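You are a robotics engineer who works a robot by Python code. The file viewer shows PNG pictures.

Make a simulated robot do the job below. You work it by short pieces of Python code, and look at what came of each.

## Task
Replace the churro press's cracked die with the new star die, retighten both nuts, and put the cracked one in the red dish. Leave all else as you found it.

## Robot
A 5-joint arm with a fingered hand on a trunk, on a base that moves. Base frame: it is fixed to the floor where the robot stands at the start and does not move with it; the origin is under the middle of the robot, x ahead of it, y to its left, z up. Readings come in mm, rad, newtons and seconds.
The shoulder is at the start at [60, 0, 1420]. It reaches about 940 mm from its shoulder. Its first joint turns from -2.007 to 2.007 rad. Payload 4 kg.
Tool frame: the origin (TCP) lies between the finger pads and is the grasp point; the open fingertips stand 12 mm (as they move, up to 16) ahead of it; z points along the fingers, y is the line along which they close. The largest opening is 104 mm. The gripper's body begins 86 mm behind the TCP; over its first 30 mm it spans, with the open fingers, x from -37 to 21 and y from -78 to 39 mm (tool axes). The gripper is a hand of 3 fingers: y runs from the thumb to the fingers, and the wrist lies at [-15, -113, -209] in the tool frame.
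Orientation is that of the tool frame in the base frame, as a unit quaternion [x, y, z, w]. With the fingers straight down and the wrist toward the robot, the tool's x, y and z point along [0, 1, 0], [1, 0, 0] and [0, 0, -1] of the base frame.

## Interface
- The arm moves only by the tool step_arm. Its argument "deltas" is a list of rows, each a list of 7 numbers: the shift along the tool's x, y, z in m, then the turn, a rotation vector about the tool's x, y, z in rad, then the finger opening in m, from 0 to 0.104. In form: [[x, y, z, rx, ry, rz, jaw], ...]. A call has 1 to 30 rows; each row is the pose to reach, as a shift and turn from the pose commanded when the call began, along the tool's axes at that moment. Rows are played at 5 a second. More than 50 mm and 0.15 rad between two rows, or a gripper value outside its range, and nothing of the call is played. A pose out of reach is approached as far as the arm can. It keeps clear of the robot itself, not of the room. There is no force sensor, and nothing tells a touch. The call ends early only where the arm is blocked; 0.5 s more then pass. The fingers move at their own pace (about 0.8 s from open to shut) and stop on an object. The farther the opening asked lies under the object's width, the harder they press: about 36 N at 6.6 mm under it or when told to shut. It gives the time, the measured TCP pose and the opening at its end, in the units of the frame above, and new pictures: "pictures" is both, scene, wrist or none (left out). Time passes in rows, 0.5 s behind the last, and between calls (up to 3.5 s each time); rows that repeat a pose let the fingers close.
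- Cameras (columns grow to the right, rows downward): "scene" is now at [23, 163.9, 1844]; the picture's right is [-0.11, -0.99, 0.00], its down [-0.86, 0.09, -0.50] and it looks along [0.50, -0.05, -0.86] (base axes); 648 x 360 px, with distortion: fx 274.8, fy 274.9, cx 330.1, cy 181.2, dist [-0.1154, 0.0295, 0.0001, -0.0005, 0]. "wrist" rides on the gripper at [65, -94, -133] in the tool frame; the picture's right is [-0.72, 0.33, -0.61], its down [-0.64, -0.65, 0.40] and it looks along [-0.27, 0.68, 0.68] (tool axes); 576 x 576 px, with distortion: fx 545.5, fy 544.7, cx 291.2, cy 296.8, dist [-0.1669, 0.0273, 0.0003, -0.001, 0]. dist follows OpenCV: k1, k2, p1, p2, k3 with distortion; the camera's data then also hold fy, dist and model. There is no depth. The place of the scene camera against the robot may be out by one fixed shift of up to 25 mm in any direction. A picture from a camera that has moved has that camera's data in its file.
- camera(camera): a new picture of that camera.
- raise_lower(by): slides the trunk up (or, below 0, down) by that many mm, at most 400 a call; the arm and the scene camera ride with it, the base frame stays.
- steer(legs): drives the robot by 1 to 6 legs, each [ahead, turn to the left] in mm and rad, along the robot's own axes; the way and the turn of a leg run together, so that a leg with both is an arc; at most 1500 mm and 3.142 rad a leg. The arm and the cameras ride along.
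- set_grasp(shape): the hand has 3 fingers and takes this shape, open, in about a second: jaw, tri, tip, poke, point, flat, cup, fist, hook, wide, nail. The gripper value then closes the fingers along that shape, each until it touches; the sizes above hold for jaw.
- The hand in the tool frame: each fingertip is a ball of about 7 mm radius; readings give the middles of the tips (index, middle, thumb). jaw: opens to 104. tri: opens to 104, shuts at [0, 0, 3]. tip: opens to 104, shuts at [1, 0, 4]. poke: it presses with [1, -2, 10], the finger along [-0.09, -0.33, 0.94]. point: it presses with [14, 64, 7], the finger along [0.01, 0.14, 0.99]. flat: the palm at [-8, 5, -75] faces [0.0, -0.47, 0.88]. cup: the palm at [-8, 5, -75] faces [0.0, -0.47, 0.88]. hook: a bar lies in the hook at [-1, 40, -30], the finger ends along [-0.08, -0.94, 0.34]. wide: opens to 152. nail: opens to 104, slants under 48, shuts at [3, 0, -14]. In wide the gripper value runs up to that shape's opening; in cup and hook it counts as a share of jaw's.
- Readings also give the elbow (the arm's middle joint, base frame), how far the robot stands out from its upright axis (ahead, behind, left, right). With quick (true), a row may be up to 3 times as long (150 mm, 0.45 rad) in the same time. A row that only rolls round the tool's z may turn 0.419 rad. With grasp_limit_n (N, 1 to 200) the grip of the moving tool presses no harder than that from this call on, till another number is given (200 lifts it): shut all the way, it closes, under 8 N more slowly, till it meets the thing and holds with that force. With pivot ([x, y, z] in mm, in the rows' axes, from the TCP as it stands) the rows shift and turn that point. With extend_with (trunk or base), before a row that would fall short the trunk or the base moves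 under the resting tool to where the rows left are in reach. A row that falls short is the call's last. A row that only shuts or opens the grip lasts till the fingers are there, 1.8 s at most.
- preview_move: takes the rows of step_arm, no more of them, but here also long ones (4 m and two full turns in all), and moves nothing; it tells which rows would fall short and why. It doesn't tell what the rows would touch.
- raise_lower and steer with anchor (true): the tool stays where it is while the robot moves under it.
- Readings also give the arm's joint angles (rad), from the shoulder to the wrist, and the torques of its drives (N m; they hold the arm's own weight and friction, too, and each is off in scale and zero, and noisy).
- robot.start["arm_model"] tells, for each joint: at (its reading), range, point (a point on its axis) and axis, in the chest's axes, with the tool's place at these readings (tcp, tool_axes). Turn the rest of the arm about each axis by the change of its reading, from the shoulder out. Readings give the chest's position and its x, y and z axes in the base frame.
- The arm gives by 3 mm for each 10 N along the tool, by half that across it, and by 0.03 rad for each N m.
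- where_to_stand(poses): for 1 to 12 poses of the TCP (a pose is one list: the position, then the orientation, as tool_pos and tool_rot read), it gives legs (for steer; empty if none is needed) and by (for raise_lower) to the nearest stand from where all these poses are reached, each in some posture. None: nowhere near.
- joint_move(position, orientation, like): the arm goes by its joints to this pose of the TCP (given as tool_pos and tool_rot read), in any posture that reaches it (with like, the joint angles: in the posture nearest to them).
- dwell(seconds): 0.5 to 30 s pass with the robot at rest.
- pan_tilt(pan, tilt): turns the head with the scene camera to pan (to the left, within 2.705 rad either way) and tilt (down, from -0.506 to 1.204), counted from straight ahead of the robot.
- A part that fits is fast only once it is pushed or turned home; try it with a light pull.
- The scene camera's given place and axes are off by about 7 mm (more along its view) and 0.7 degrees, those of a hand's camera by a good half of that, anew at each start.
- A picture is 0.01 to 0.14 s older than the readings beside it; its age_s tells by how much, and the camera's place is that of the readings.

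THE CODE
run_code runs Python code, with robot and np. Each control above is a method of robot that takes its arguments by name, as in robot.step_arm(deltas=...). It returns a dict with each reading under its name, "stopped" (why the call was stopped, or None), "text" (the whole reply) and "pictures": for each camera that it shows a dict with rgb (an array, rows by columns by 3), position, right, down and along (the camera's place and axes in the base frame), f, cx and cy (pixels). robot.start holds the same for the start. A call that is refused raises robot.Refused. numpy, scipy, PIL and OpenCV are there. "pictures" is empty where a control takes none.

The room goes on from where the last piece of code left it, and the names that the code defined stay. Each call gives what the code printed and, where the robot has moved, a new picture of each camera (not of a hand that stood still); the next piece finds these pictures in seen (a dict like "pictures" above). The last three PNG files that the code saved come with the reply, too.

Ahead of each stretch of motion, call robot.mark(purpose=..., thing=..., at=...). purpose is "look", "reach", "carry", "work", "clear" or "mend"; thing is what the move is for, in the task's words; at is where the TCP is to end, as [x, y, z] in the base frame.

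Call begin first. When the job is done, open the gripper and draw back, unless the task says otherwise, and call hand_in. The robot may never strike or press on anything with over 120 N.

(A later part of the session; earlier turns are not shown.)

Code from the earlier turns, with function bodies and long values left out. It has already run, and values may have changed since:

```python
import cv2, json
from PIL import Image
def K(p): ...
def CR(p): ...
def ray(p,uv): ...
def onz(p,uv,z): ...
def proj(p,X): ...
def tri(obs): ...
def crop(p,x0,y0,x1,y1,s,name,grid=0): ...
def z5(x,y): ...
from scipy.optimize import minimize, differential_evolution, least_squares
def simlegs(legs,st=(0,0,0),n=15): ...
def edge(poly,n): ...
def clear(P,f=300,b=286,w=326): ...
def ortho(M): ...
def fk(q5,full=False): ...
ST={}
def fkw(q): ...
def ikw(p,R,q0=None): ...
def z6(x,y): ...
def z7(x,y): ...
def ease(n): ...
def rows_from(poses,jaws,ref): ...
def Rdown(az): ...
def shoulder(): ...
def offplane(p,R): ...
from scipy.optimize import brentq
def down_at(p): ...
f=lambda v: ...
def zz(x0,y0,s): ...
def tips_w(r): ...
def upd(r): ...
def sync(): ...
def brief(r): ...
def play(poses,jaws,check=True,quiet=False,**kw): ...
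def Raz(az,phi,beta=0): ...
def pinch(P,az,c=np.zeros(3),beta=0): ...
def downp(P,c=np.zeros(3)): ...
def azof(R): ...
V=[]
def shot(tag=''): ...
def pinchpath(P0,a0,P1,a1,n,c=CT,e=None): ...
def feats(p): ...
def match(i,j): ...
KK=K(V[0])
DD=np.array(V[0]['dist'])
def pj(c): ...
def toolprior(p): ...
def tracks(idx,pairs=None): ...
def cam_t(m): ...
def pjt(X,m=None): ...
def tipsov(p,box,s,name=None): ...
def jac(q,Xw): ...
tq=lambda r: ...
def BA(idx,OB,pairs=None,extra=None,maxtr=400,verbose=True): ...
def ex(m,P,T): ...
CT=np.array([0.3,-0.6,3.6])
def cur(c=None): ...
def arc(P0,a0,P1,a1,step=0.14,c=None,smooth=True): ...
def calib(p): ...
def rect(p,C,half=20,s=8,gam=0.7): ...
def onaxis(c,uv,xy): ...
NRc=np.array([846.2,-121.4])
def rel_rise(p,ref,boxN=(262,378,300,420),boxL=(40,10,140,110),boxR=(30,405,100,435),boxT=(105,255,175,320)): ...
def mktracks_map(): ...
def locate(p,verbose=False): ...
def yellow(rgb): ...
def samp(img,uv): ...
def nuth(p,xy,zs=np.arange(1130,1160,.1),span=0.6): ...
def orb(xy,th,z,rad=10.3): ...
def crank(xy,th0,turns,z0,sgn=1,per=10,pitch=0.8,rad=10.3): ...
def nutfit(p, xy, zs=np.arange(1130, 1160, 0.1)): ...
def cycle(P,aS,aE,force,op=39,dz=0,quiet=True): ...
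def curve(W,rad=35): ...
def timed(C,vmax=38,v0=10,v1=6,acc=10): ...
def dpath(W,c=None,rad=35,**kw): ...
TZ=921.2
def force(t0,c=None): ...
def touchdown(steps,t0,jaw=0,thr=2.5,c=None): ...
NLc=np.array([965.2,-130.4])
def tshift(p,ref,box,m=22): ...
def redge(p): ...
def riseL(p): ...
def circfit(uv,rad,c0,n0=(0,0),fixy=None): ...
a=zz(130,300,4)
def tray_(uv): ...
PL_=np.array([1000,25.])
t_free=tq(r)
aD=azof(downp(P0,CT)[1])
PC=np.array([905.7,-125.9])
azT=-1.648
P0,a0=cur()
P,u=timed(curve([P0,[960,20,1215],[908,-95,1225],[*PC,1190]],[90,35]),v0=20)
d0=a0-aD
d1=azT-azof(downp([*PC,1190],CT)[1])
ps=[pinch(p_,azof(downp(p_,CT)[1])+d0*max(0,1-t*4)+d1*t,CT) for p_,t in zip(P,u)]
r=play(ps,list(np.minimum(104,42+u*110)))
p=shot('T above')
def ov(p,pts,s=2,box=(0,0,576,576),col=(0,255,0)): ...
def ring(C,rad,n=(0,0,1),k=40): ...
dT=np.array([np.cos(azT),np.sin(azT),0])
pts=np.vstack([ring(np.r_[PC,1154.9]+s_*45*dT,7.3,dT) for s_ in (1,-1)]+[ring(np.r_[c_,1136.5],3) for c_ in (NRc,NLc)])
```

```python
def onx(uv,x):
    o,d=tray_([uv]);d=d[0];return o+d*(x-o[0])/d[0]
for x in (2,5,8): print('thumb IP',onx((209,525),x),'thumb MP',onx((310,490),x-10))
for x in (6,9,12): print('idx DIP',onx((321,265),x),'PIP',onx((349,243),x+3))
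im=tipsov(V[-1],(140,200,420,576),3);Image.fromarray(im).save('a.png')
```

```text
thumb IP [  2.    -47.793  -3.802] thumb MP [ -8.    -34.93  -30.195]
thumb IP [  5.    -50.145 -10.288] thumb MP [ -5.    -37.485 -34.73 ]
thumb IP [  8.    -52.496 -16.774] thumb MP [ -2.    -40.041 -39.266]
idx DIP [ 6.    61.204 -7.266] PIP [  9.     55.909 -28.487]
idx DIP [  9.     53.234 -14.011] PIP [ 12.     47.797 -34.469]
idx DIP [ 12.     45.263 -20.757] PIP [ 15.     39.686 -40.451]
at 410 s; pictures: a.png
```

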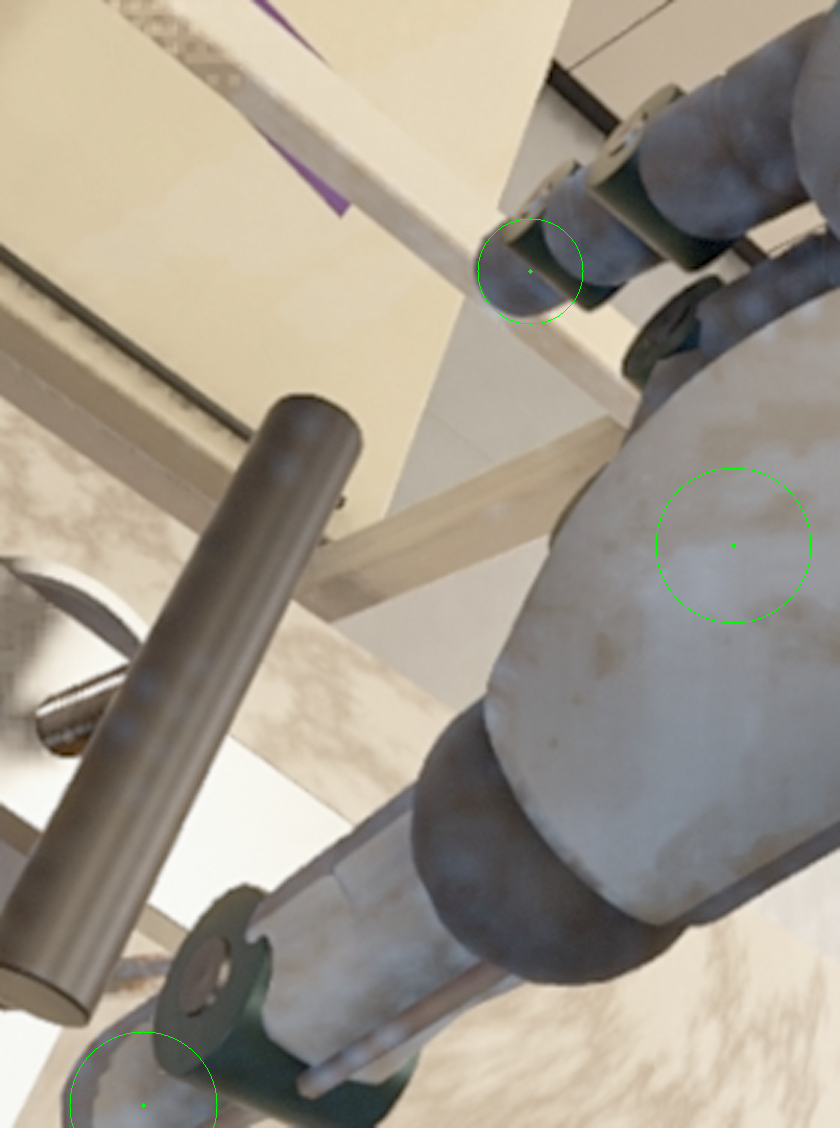

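```python
CB=np.array([-0.2,0.3,5.0]);HC=np.r_[PC,1154.9]
robot.mark(purpose="reach",thing="crossbar with T-handle",at=[905.7,-125.9,1160])
ps=[pinch(HC+[0.4,0.4,z],azT,CB) for z in (22,11,4,0)]
r=play(ps,104);t_free=tq(r);p=shot('T open');locate(p,True);pt,Rt=p['tp'];print(Rt.T@(HC-pt))
r=play([ps[-1]],0,grasp_limit_n=25);p=shot('T closed');locate(p,True);print(force(t_free))
Image.fromarray(ov(p,pts)).save('a.png')
```

```text
t 411.0 p [906.5, -126.5, 1157.3] err [ 0.015 -1.271 -2.591] rot [-0.003 -0.    -0.003] w 104.1 tips [[-0.7, 57.9, 1.4], [-8.7, -3.3, -46.6], [-0.1, -59.4, 1.9]] tq [0.66, -15.83, -4.49, -0.71, 0.2]  
loc 107 69 [ 0.376  0.576 -0.413  0.262 -0.12   0.478]
[0.171 0.143 2.802]
t 412.5 p [906.6, -126.8, 1157.4] err [ 0.115 -1.571 -2.491] rot [-0.003 -0.    -0.005] w 85.6 tips [[-0.6, 47.3, 4.1], [-8.3, -3.7, -53.0], [0.2, -50.0, 3.2]] tq [0.81, -14.96, -4.4, -0.52, 0.18]  
loc 110 77 [0.43  0.547 0.186 0.096 0.047 0.586]
[0.288 0.196 1.693]
at 412 s; pictures: scene, wrist, a.png
```

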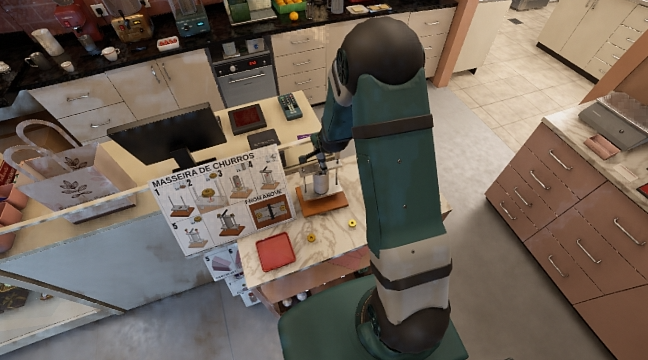

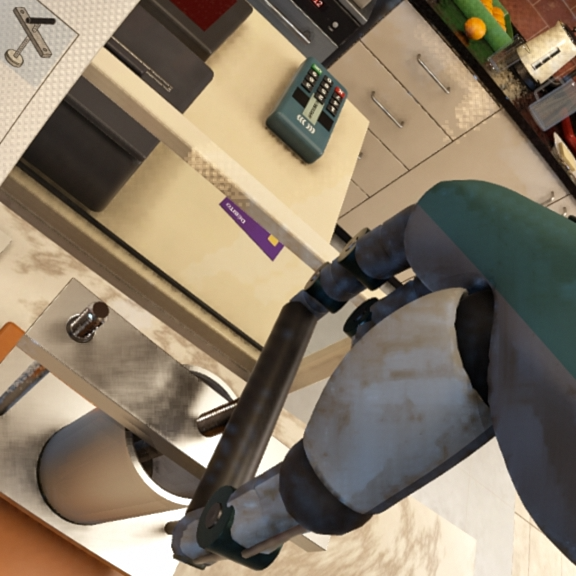

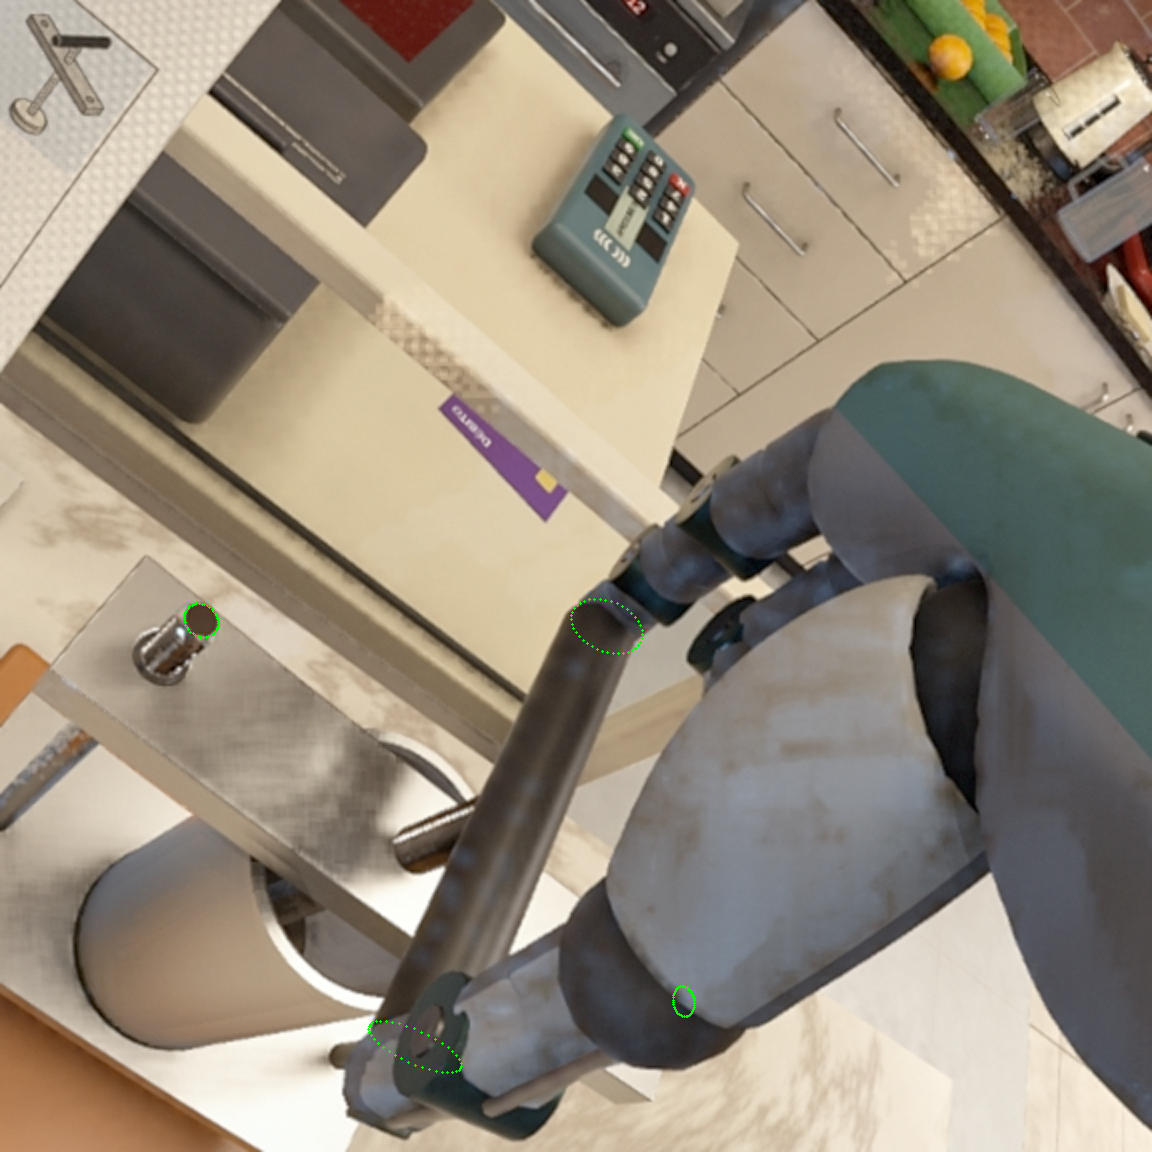

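```python
iT0=len(V)-1
robot.mark(purpose="carry",thing="crossbar with T-handle",at=[905.7,-125.9,1260])
ST['T_seat']=ST['cmd'];p0,R0=ST['cmd']
r=play([(p0+[0,0,z],R0) for z in (2.5,6,10,15,21,28)],0);print(force(t_free));p=shot('T lift1');locate(p,True)
Image.fromarray(ov(p,pts[-80:])).save('a.png')
```

```text
t 414.1 p [906.6, -125.1, 1187.7] err [ 0.115  0.129 -0.191] rot [-0.001 -0.001 -0.003] w 85.7 tips [[-0.6, 47.3, 4.1], [-8.2, -3.7, -59.3], [0.2, -50.0, 3.2]] tq [0.73, -17.31, -6.7, -1.17, 0.24]  
[ 0.236  1.398 -2.418]
loc 88 54 [ 0.602  0.215 -0.286 -0.177 -0.15   0.388]
at 414 s; pictures: scene, wrist, a.png
```

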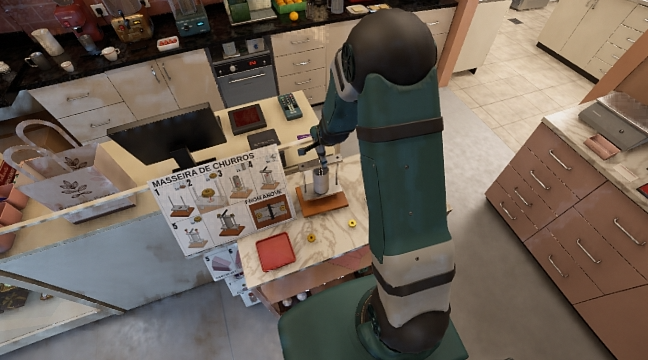

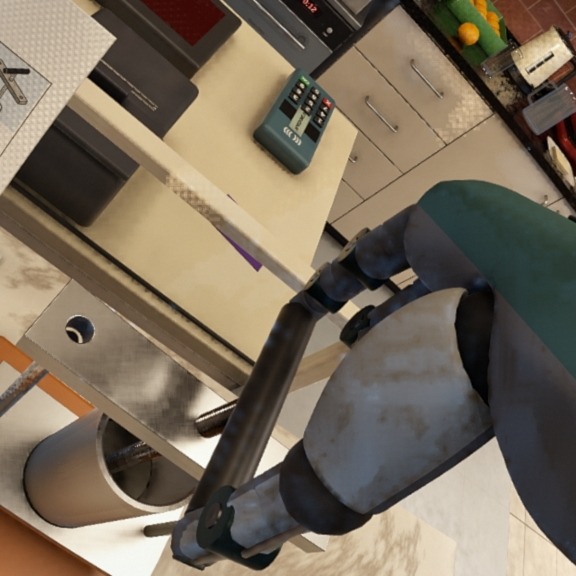

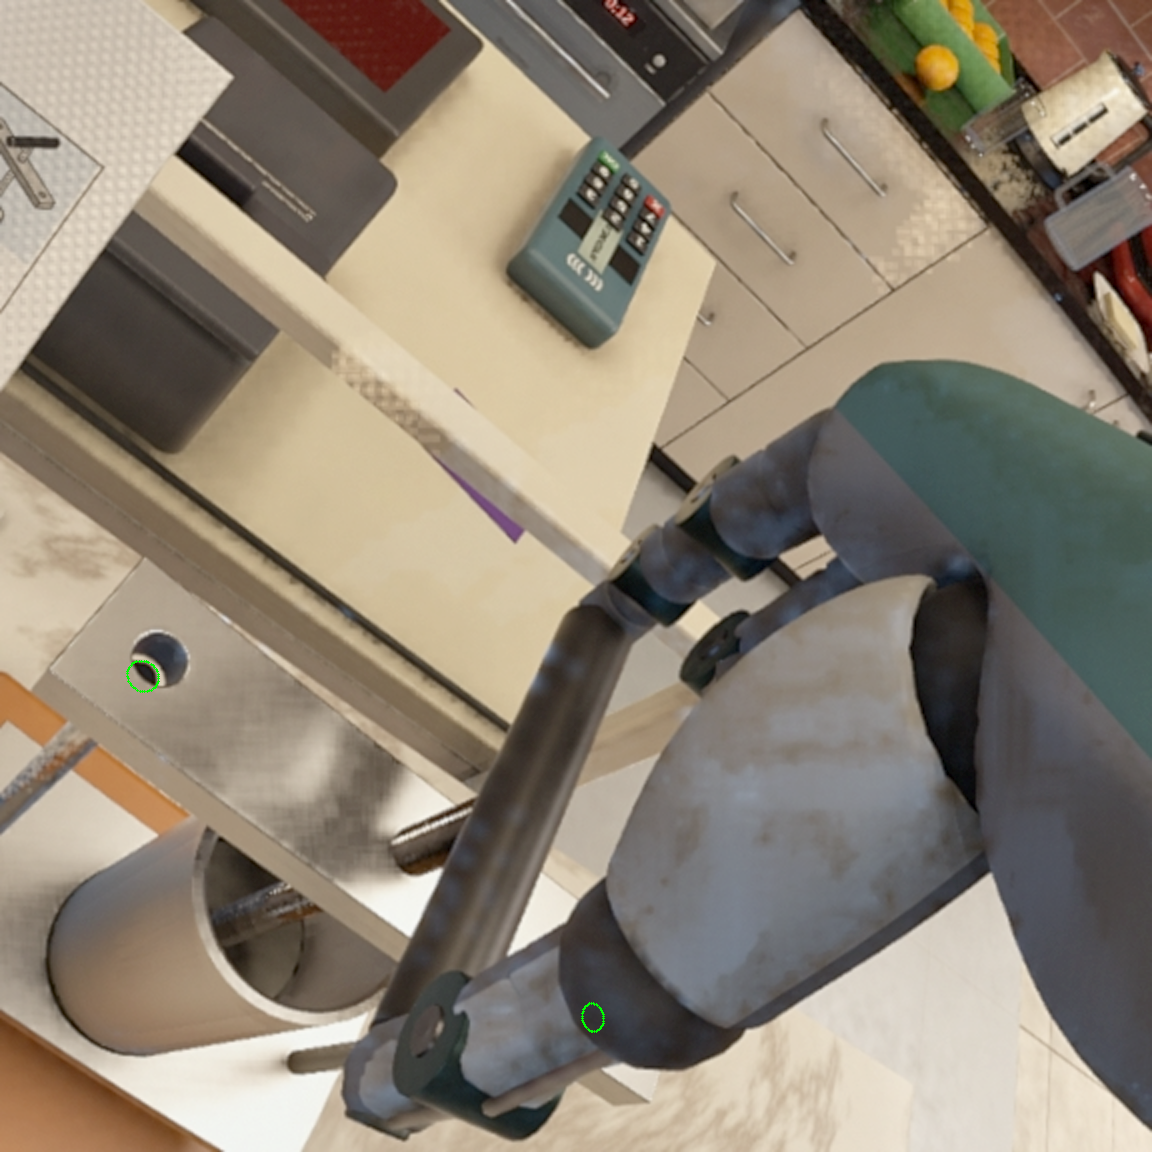

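```python
r=play([(p0+[0,0,z],R0) for z in (36,47,59,71,82,90)],0);print(force(t_free));p=shot('T lift2');locate(p,True)
crop(p,0,330,330,576,4,'a.png',grid=20)
```

```text
t 415.7 p [907.3, -126.1, 1248.3] err [ 0.815 -0.871 -1.591] rot [-0.001 -0.001 -0.003] w 85.7 tips [[-0.6, 47.3, 4.1], [-8.2, -3.7, -59.3], [0.2, -50.0, 3.2]] tq [0.58, -16.39, -7.46, -1.25, 0.25]  
[ 0.105  2.802 -1.02 ]
loc 105 70 [ 0.071  0.012  0.023 -0.11  -0.207  0.412]
at 416 s; pictures: scene, wrist, a.png
```

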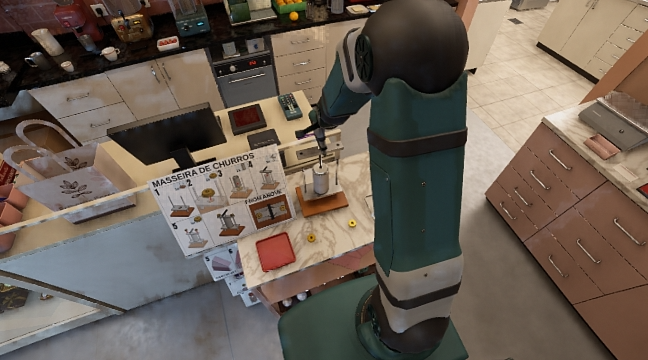

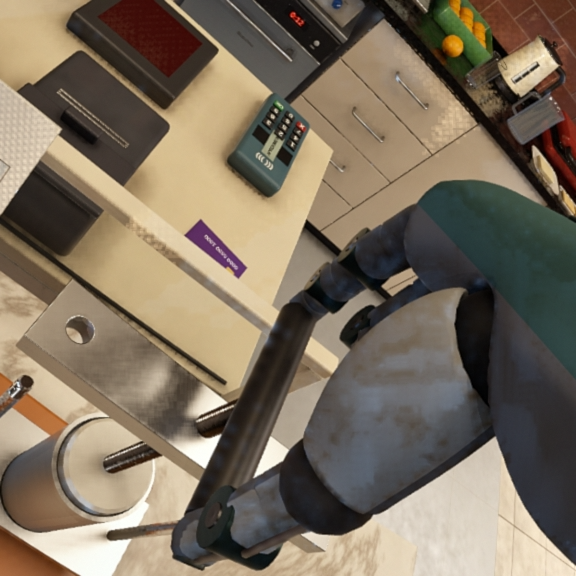

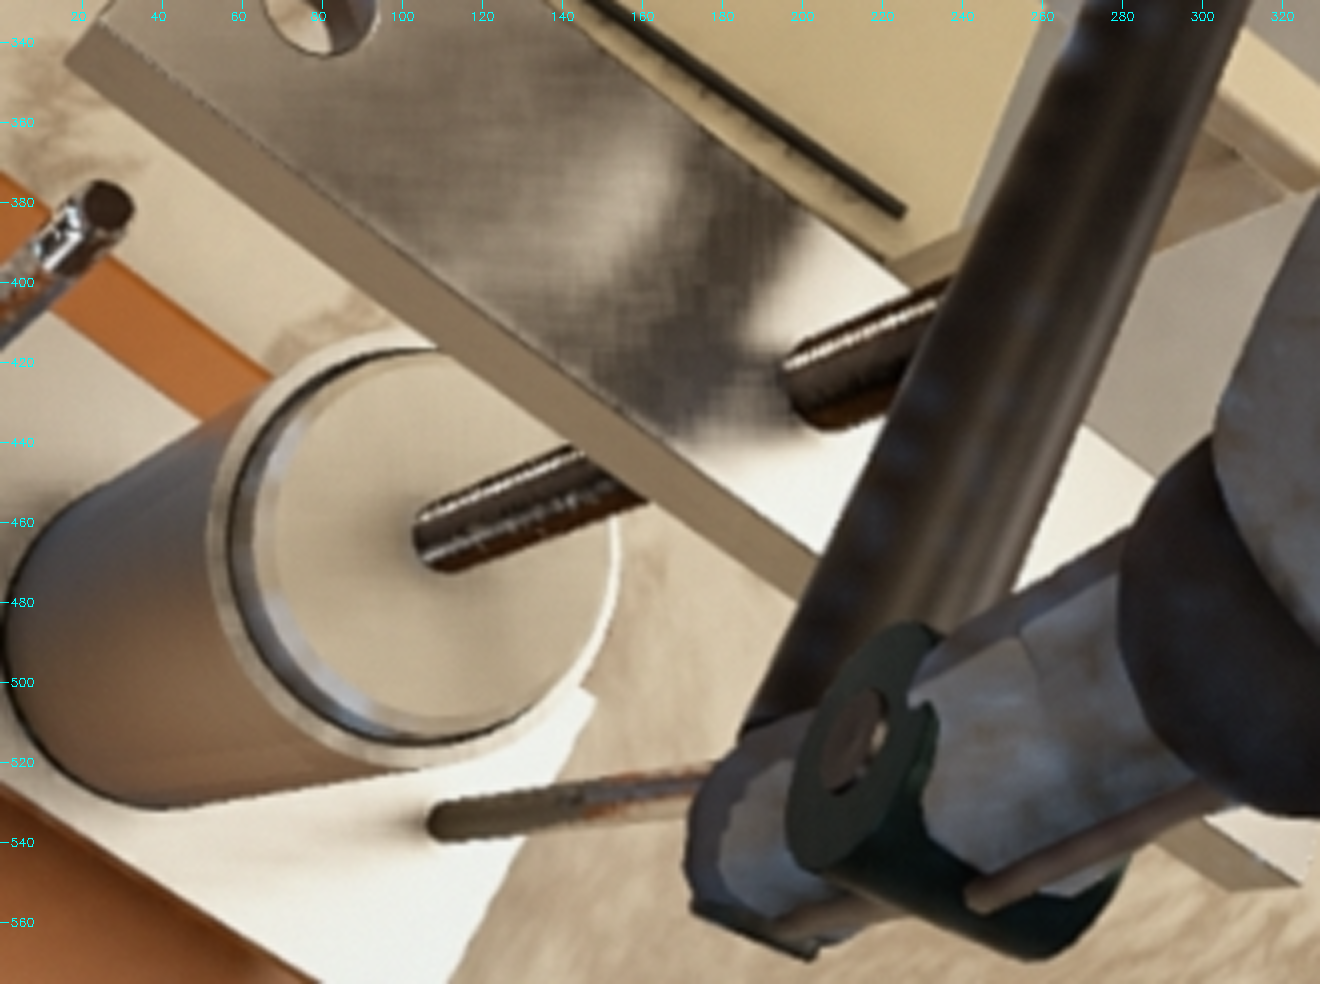

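```python
iT2=len(V)-1;c=p['c'];a=zz(0,330,4)
print('stem base',onaxis(c,a(442,540),PC),'stem on bar',onaxis(c,a(822,388),PC), 'rod tip L',onaxis(c,a(108,205),NLc))
def wcirc(c,uv,z):
    P=np.array([onz(c,u,z)[:2] for u in uv]);s_=least_squares(lambda x:np.linalg.norm(P-x[:2],axis=1)-x[2],np.r_[P.mean(0),20]);return s_.x,np.abs(s_.fun).max()
for z in (1105,1107.5,1110): print(z,'rim outer',wcirc(c,[a(*u) for u in [(400,330),(300,360),(235,430),(208,540),(230,660),(300,738),(400,768),(520,735),(600,640),(621,550)]],z))
print('rim inner',wcirc(c,[a(*u) for u in [(410,346),(310,378),(250,445),(228,540),(248,645),(310,718),(410,748),(500,725)]],1107.5))
for z in (1112,1116,1120): print(z,'piston top',wcirc(c,[a(*u) for u in [(420,352),(330,385),(275,450),(253,540),(275,635),(335,703),(430,731),(520,705),(590,630),(611,550)]],z))
print(p['tp'][0])
```

```text
stem base (np.float64(1113.7885997937801), array([-0.376,  0.32 ])) stem on bar (np.float64(1208.19864143417), array([-0.167,  0.142])) rod tip L (np.float64(1136.97542963064), array([ 0.288, -0.054]))
1105 rim outer (array([ 905.191, -126.48 ,   28.998]), np.float64(0.620718059580927))
1107.5 rim outer (array([ 905.884, -125.66 ,   28.742]), np.float64(0.6152363141314439))
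1110 rim outer (array([ 906.578, -124.84 ,   28.485]), np.float64(0.6097545686769941))
rim inner (array([ 905.849, -125.779,   26.175]), np.float64(0.5202746458877421))
1112 piston top (array([ 905.409, -126.048,   24.513]), np.float64(0.45787921466307324))
1116 piston top (array([ 906.544, -124.709,   24.158]), np.float64(0.4512453068044202))
1120 piston top (array([ 907.679, -123.371,   23.803]), np.float64(0.4446113990696361))
[ 906.18  -125.959 1248.405]
at 416 s; pictures: none, as the robot has not moved
```

```python
def phipose(P,c,phi,beta=0):
    P=np.array(P,float);d=P-shoulder();a0=np.arctan2(d[1],d[0])
    def pose(a): R=Raz(a,phi,beta);return P-R@c,R
    return pose(brentq(lambda a:offplane(*pose(a)),a0-.6,a0+.6))
pinch(HC,azT,CB);phiT=ST['phi'];print(phiT)
PT_=np.array([715,-170.])
P0=cur(CB)[0];print(P0,ST['cmd'][0])
zT=TZ+144-5   # handle centre when the piston stands
robot.mark(purpose="carry",thing="crossbar with T-handle",at=[715,-170,1066])
P,u=timed(curve([P0,[P0[0],P0[1],1300],[*PT_,1300],[*PT_,zT+9]],[22,60]),vmax=28,v0=8,v1=5,acc=6);print(len(P))
r=play([phipose(p_,CB,phiT) for p_ in P],0);t_free=tq(r);p=shot('T over table');locate(p,True)
print(tshift(p,V[iT0],(55,305,105,350)),tshift(p,V[iT2],(95,440,150,480)))
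```

```text
-0.03296224360194131
[ 906.1 -125.5 1244.9] [ 906.485 -125.229 1249.891]
19
t 420.0 p [715.1, -171.5, 1074.3] err [-0.35  -1.644  0.109] rot [ 0.002  0.001 -0.001] w 85.6 tips [[-0.6, 47.3, 4.1], [-8.2, -3.7, -59.3], [0.2, -50.0, 3.2]] tq [0.62, -21.68, -7.1, -1.24, 0.26]  
loc 35 23 [ 1.022  0.552  0.242 -0.277 -0.08   0.508]
[-0.45 -1.35] [-2.35  0.55]
at 420 s; pictures: scene, wrist
```

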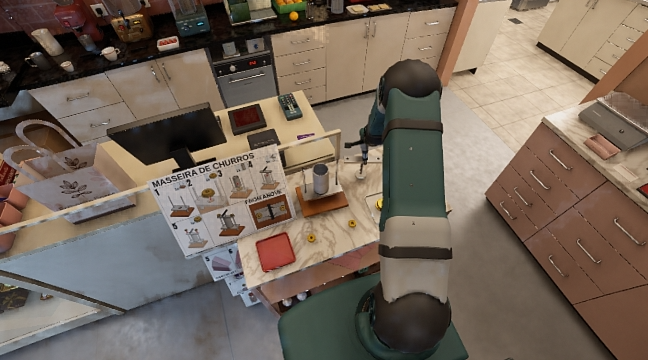

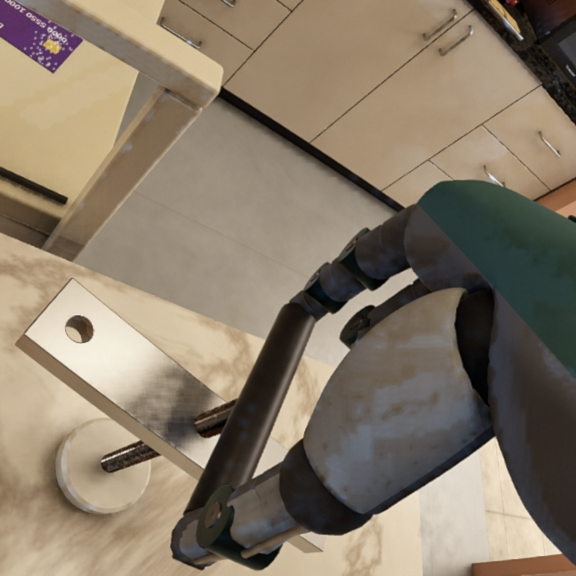

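```python
touchdown([6,2,2,2,2],t_free,thr=4.0,c=CB);p=shot('T down');locate(p,True)
print(tshift(p,V[iT0],(55,305,105,350)),tshift(p,V[iT2],(95,440,150,480)))
```

```text
cmd z 1068.2 meas 1067.4 F [-0.485 -1.98  -3.104] w 85.6
cmd z 1066.2 meas 1065.6 F [ 0.475 -0.587  1.75 ] w 85.6
cmd z 1064.2 meas 1065.2 F [ 0.174 -0.797  5.359] w 85.3
loc 43 29 [ 1.048 -0.702  0.966 -0.282  0.042  0.444]
[-0.35 -2.15] [-1.55 -0.45]
at 422 s; pictures: scene, wrist
```

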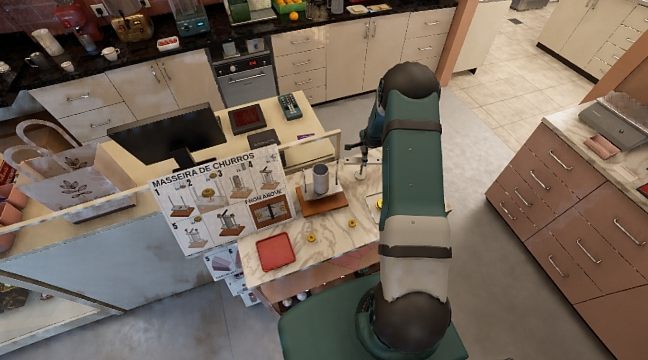

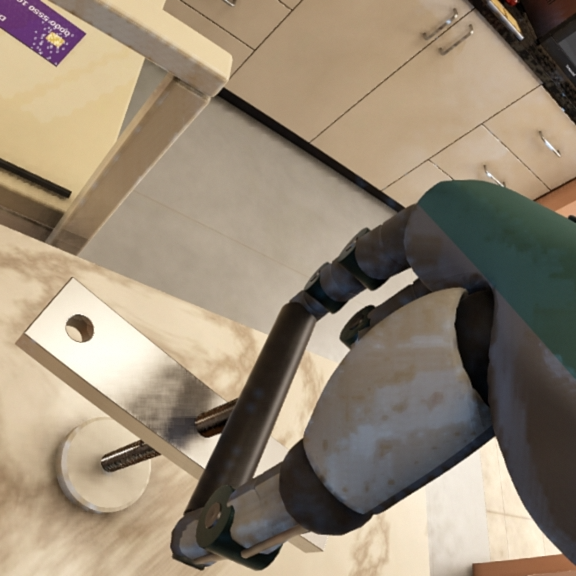

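```python
ST['T_table']=ST['cmd'];p0,R0=ST['cmd']
robot.mark(purpose="clear",thing="crossbar with T-handle",at=[715,-170,1110])
r=play([(p0,R0)],104);p=shot('T released');locate(p,True);iTr=len(V)-1
print(tshift(p,V[iT0],(55,305,105,350)),tshift(p,V[iT2],(95,440,150,480)))
r=play([(p0+[0,0,z],R0) for z in (6,18,36,55)],104);p=shot('T left');locate(p,True)
Image.fromarray(np.hstack([V[-2]['rgb'],V[-1]['rgb']])).save('a.png')
```

```text
t 427.1 p [716.3, -171.5, 1063.6] err [ 0.85  -1.644 -0.591] rot [ 0.002 -0.001 -0.001] w 97.4 tips [[0.4, 59.7, 2.0], [-9.0, -3.5, -47.6], [-0.6, -59.9, 1.7]] tq [0.82, -19.32, -4.84, -0.65, 0.17]  
loc 44 22 [ 0.791  0.548  0.263 -0.204  0.091  0.252]
[ 0.45 -3.55] [ 0.55 -1.35]
t 429.5 p [716.1, -169.8, 1118.6] err [ 0.65   0.056 -0.591] rot [0.    0.002 0.003] w 97.4 tips [[0.4, 59.7, 2.0], [-9.0, -3.5, -47.6], [-0.6, -59.9, 1.7]] tq [0.81, -18.22, -5.62, -0.6, 0.19]  
loc 52 30 [ 0.772 -0.387  0.34  -0.24   0.044  0.131]
at 430 s; pictures: scene, wrist, a.png
```

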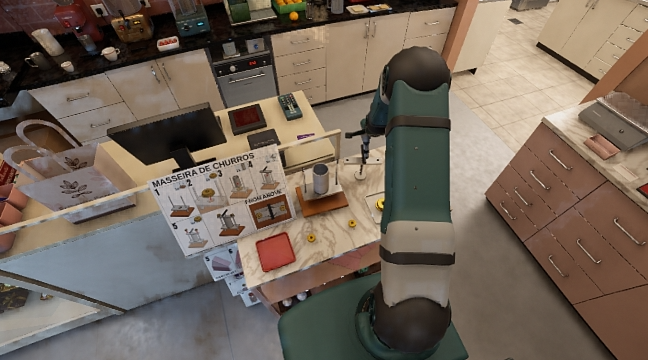

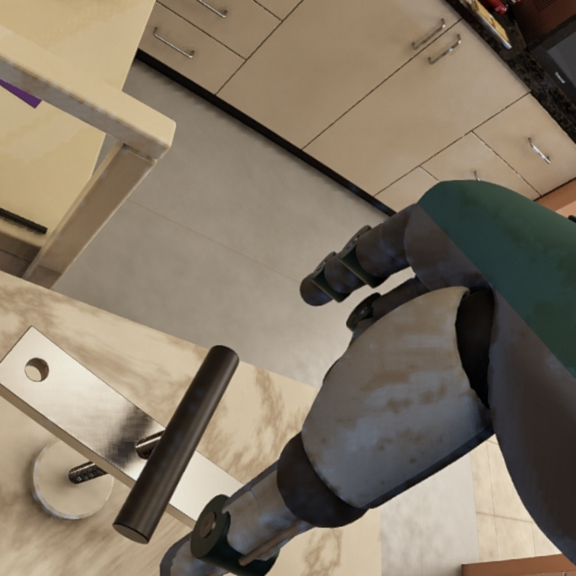

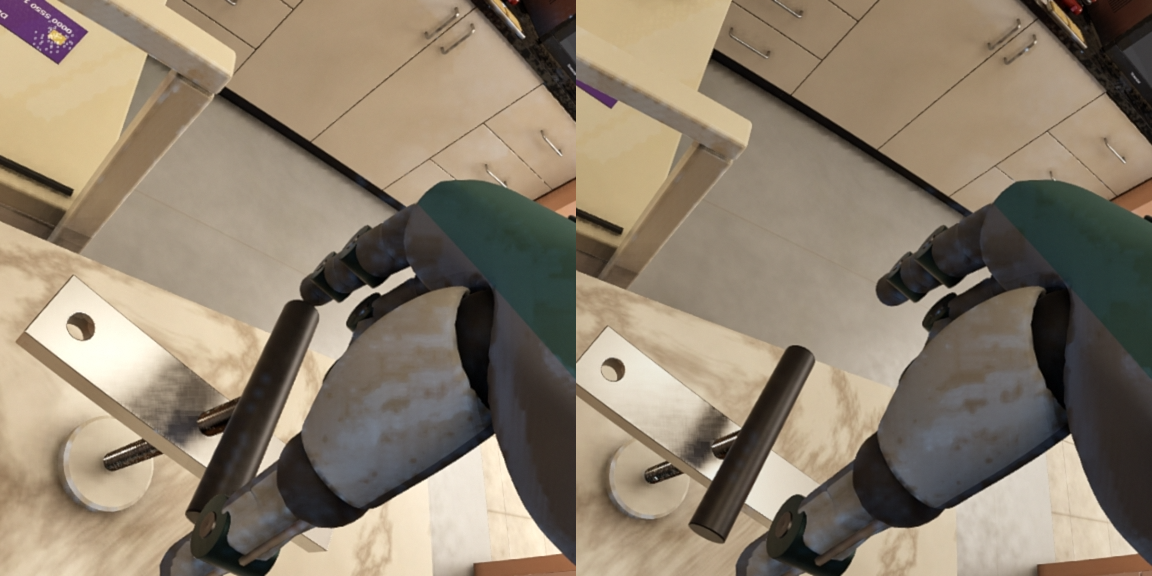

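```python
robot.mark(purpose="reach",thing="barrel",at=[905.8,-125.8,1135])
r=robot.set_grasp(shape='jaw');upd(r);brief(r)
CJ=np.array([-1.5,0,3.6]);BC=np.array([905.8,-125.8])
r=play(dpath([[725,-165,1195],[*BC,1195],[*BC,1132]],c=CJ,rad=[50,40],v0=15),80);p=shot('barrel above');locate(p,True)
pts=np.vstack([ring([*BC,1107.5],29),ring([*BC,1107.5],26),ring([*BC,997],29)]+[ring(np.r_[c_,1136.8],3) for c_ in (NRc,NLc)])
Image.fromarray(ov(p,pts)).save('a.png')
```

```text
t 431.1 p [715.9, -170.2, 1118.2] err [ 0.45  -0.344 -0.991] rot [ 0.002 -0.001  0.003] w 99.5 tips [[6.3, 56.4, 2.9], [-11.0, 53.2, 3.9], [-0.6, -59.9, 1.7]] tq [0.83, -18.87, -5.28, -0.74, 0.22]  
t 433.5 p [907.1, -128.0, 1134.4] err [-0.189 -2.017 -1.2  ] rot [-0.004  0.     0.   ] w 78.8 tips [[5.8, 46.8, 3.9], [-11.0, 46.0, 4.3], [0.0, -48.5, 3.7]] tq [1.13, -16.18, -4.3, -0.75, 0.19]  
loc 111 74 [ 0.334  0.735  0.647 -0.051  0.051  0.327]
at 433 s; pictures: scene, wrist, a.png
```

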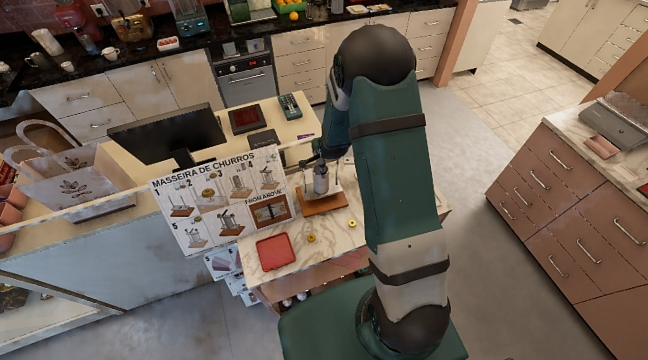

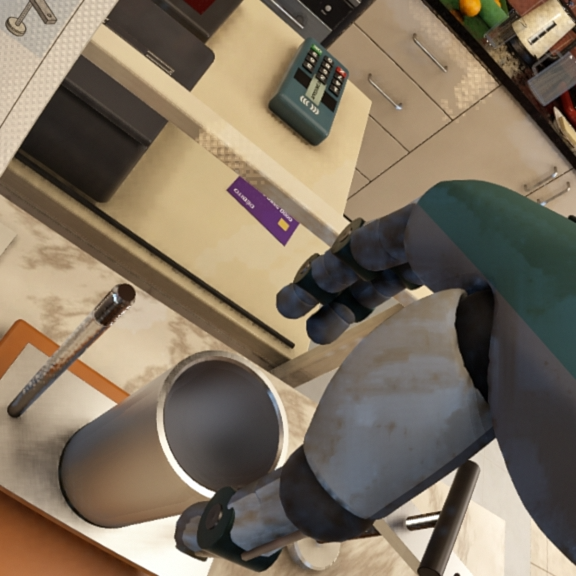

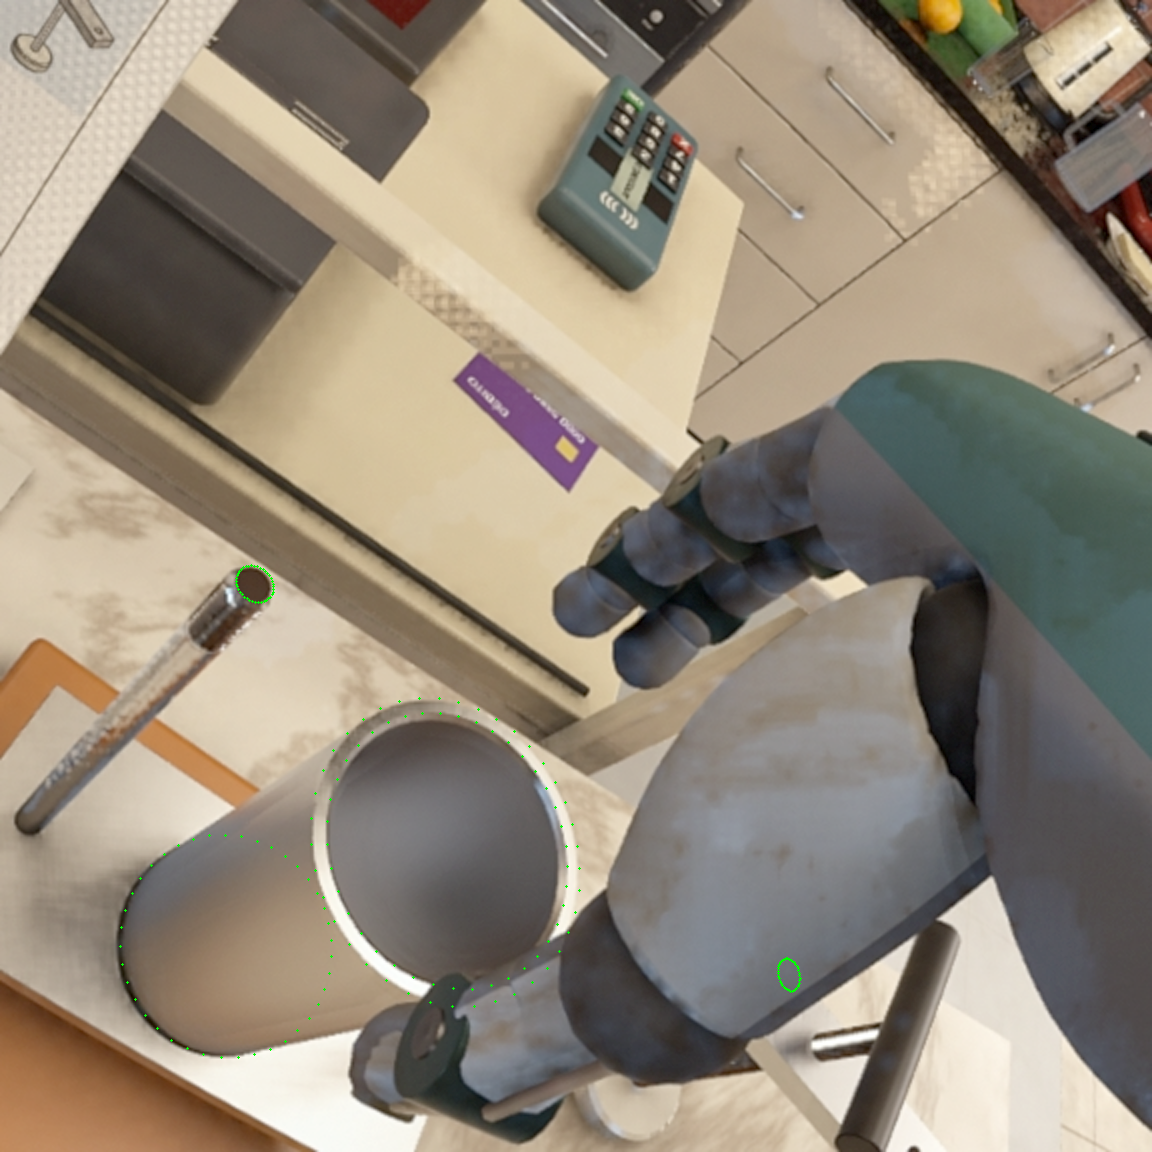

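```python
robot.mark(purpose="reach",thing="barrel",at=[905.8,-125.8,1102])
B0=np.r_[BC+[0,1.0],1099]
ps=[downp(B0+[0,0,z],CJ) for z in (22,11,4,0)]
r=play(ps+[ps[-1]],[78]*4+[0],grasp_limit_n=18);t_free=tq(r);p=shot('barrel closed');locate(p,True);iB0=len(V)-1
pt,Rt=p['tp'];print(Rt.T@(np.r_[BC,1107.5]-pt));ST['B_seat']=ST['cmd']
robot.mark(purpose="carry",thing="barrel",at=[905.8,-125.8,1135])
p0,R0=ST['cmd']
r=play([(p0+[0,0,z],R0) for z in (2.5,6,11,18,26,32)],0);print(force(t_free));p=shot('barrel lift');locate(p,True)
Image.fromarray(np.hstack([V[-2]['rgb'],V[-1]['rgb']])).save('a.png')
```

```text
t 436.0 p [906.5, -124.5, 1103.0] err [-0.789  0.483  0.4  ] rot [-0.004  0.     0.   ] w 50.9 tips [[5.5, 33.7, 4.0], [-10.6, 32.2, 4.2], [0.1, -33.1, 2.4]] tq [0.69, -16.41, -3.66, -0.79, 0.2]  
loc 79 45 [ 0.385 -0.115  0.225  0.087  0.472  0.305]
[-1.133  0.609 -5.331]
t 437.6 p [907.1, -125.2, 1133.3] err [-0.189 -0.217 -1.3  ] rot [-0.004  0.     0.   ] w 48.6 tips [[5.4, 32.4, 4.3], [-11.4, 32.2, 3.7], [0.1, -33.1, 2.4]] tq [0.65, -18.25, -5.61, -1.18, 0.25]  
[-0.039  0.773 -3.049]
loc 87 56 [ 0.121  0.18  -0.076 -0.125  0.221  0.415]
at 438 s; pictures: scene, wrist, a.png
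```

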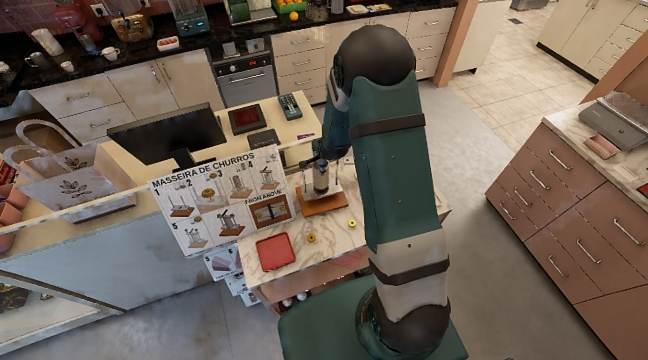

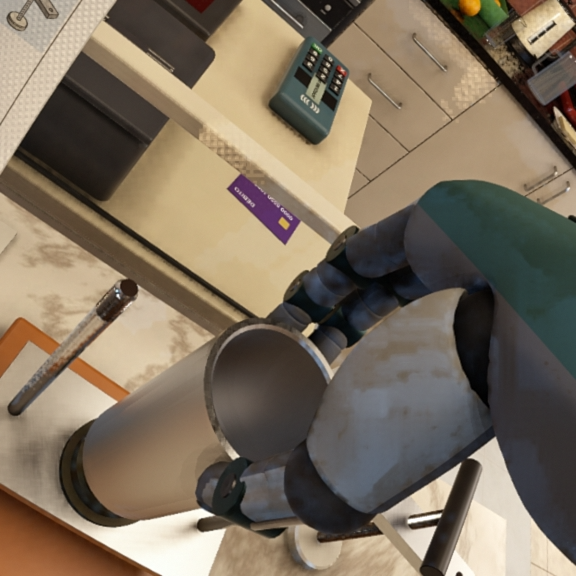

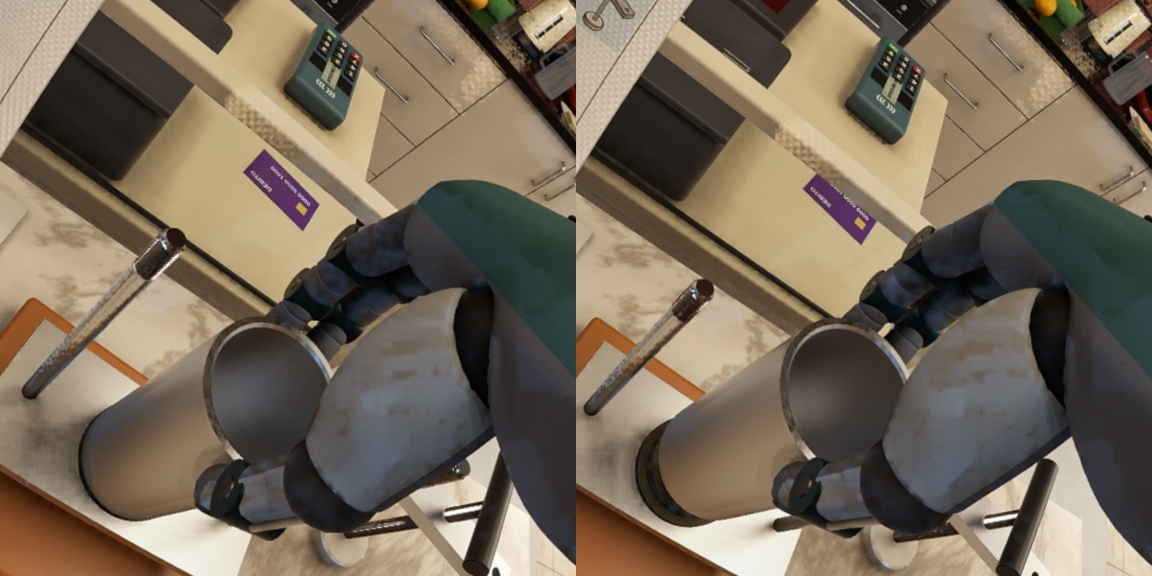

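```python
PB_=np.array([918,40.])
robot.mark(purpose="carry",thing="barrel",at=[918,40,1026])
P0=cur(CJ)[0]
r=play(dpath([P0+[0,0,12],[*PB_,P0[2]+12],[*PB_,1025.9-3.6+8]],c=CJ,rad=[10,50],vmax=30,v1=5,acc=7),0);t_free=tq(r);p=shot('barrel over table')
touchdown([6,2,2,2,2],t_free,thr=3.5,c=CJ);p=shot('barrel down');iB1=len(V)-1
```

```text
t 440.5 p [920.4, 40.0, 1031.2] err [ 0.916  0.216 -2.7  ] rot [-0.006  0.     0.002] w 47.7 tips [[6.6, 32.1, 3.8], [-10.8, 32.4, 3.8], [-0.6, -33.0, 3.1]] tq [0.79, -16.06, 0.45, -1.16, 0.22]  
cmd z 1027.9 meas 1025.7 F [-0.186  0.181  0.689] w 47.8
cmd z 1025.9 meas 1025.4 F [-0.297  2.254  6.104] w 47.8
at 442 s; pictures: scene, wrist
```

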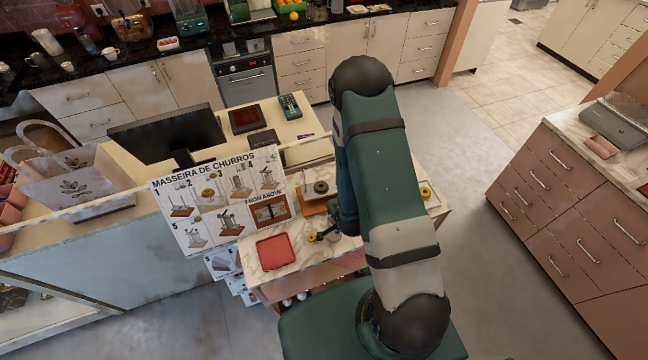

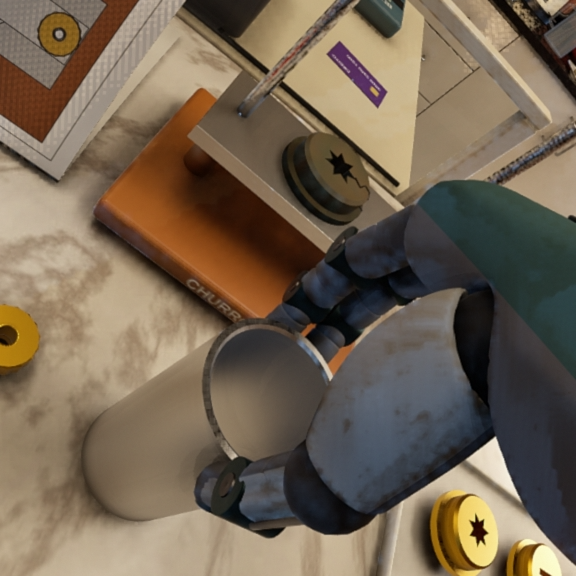

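```python
ST['B_table']=ST['cmd'];p0,R0=ST['cmd']
robot.mark(purpose="clear",thing="barrel",at=[918,40,1065])
r=play([(p0,R0)]+[(p0+[0,0,z],R0) for z in (6,20,38)],78);p=shot('barrel left');iB2=len(V)-1
for i in (iB1,iB2): locate(V[i],True)
crop(V[iB1],260,110,400,240,8,'a.png',grid=10)
crop(V[iB1],410,470,576,576,7,'b.png',grid=10)
```

```text
t 443.7 p [919.4, 39.1, 1062.4] err [-0.084 -0.684 -1.5  ] rot [-0.006  0.     0.   ] w 78.7 tips [[5.9, 46.0, 4.5], [-12.1, 45.8, 3.9], [0.3, -46.5, 2.7]] tq [0.72, -12.85, -0.27, -0.65, 0.19]  
loc 14 6 [ 0.067 -0.08  -0.074  0.293 -0.097  0.008]
loc 21 11 [ 0.302 -0.018 -0.141 -0.185  0.397  0.417]
at 444 s; pictures: scene, wrist, a.png, b.png
```

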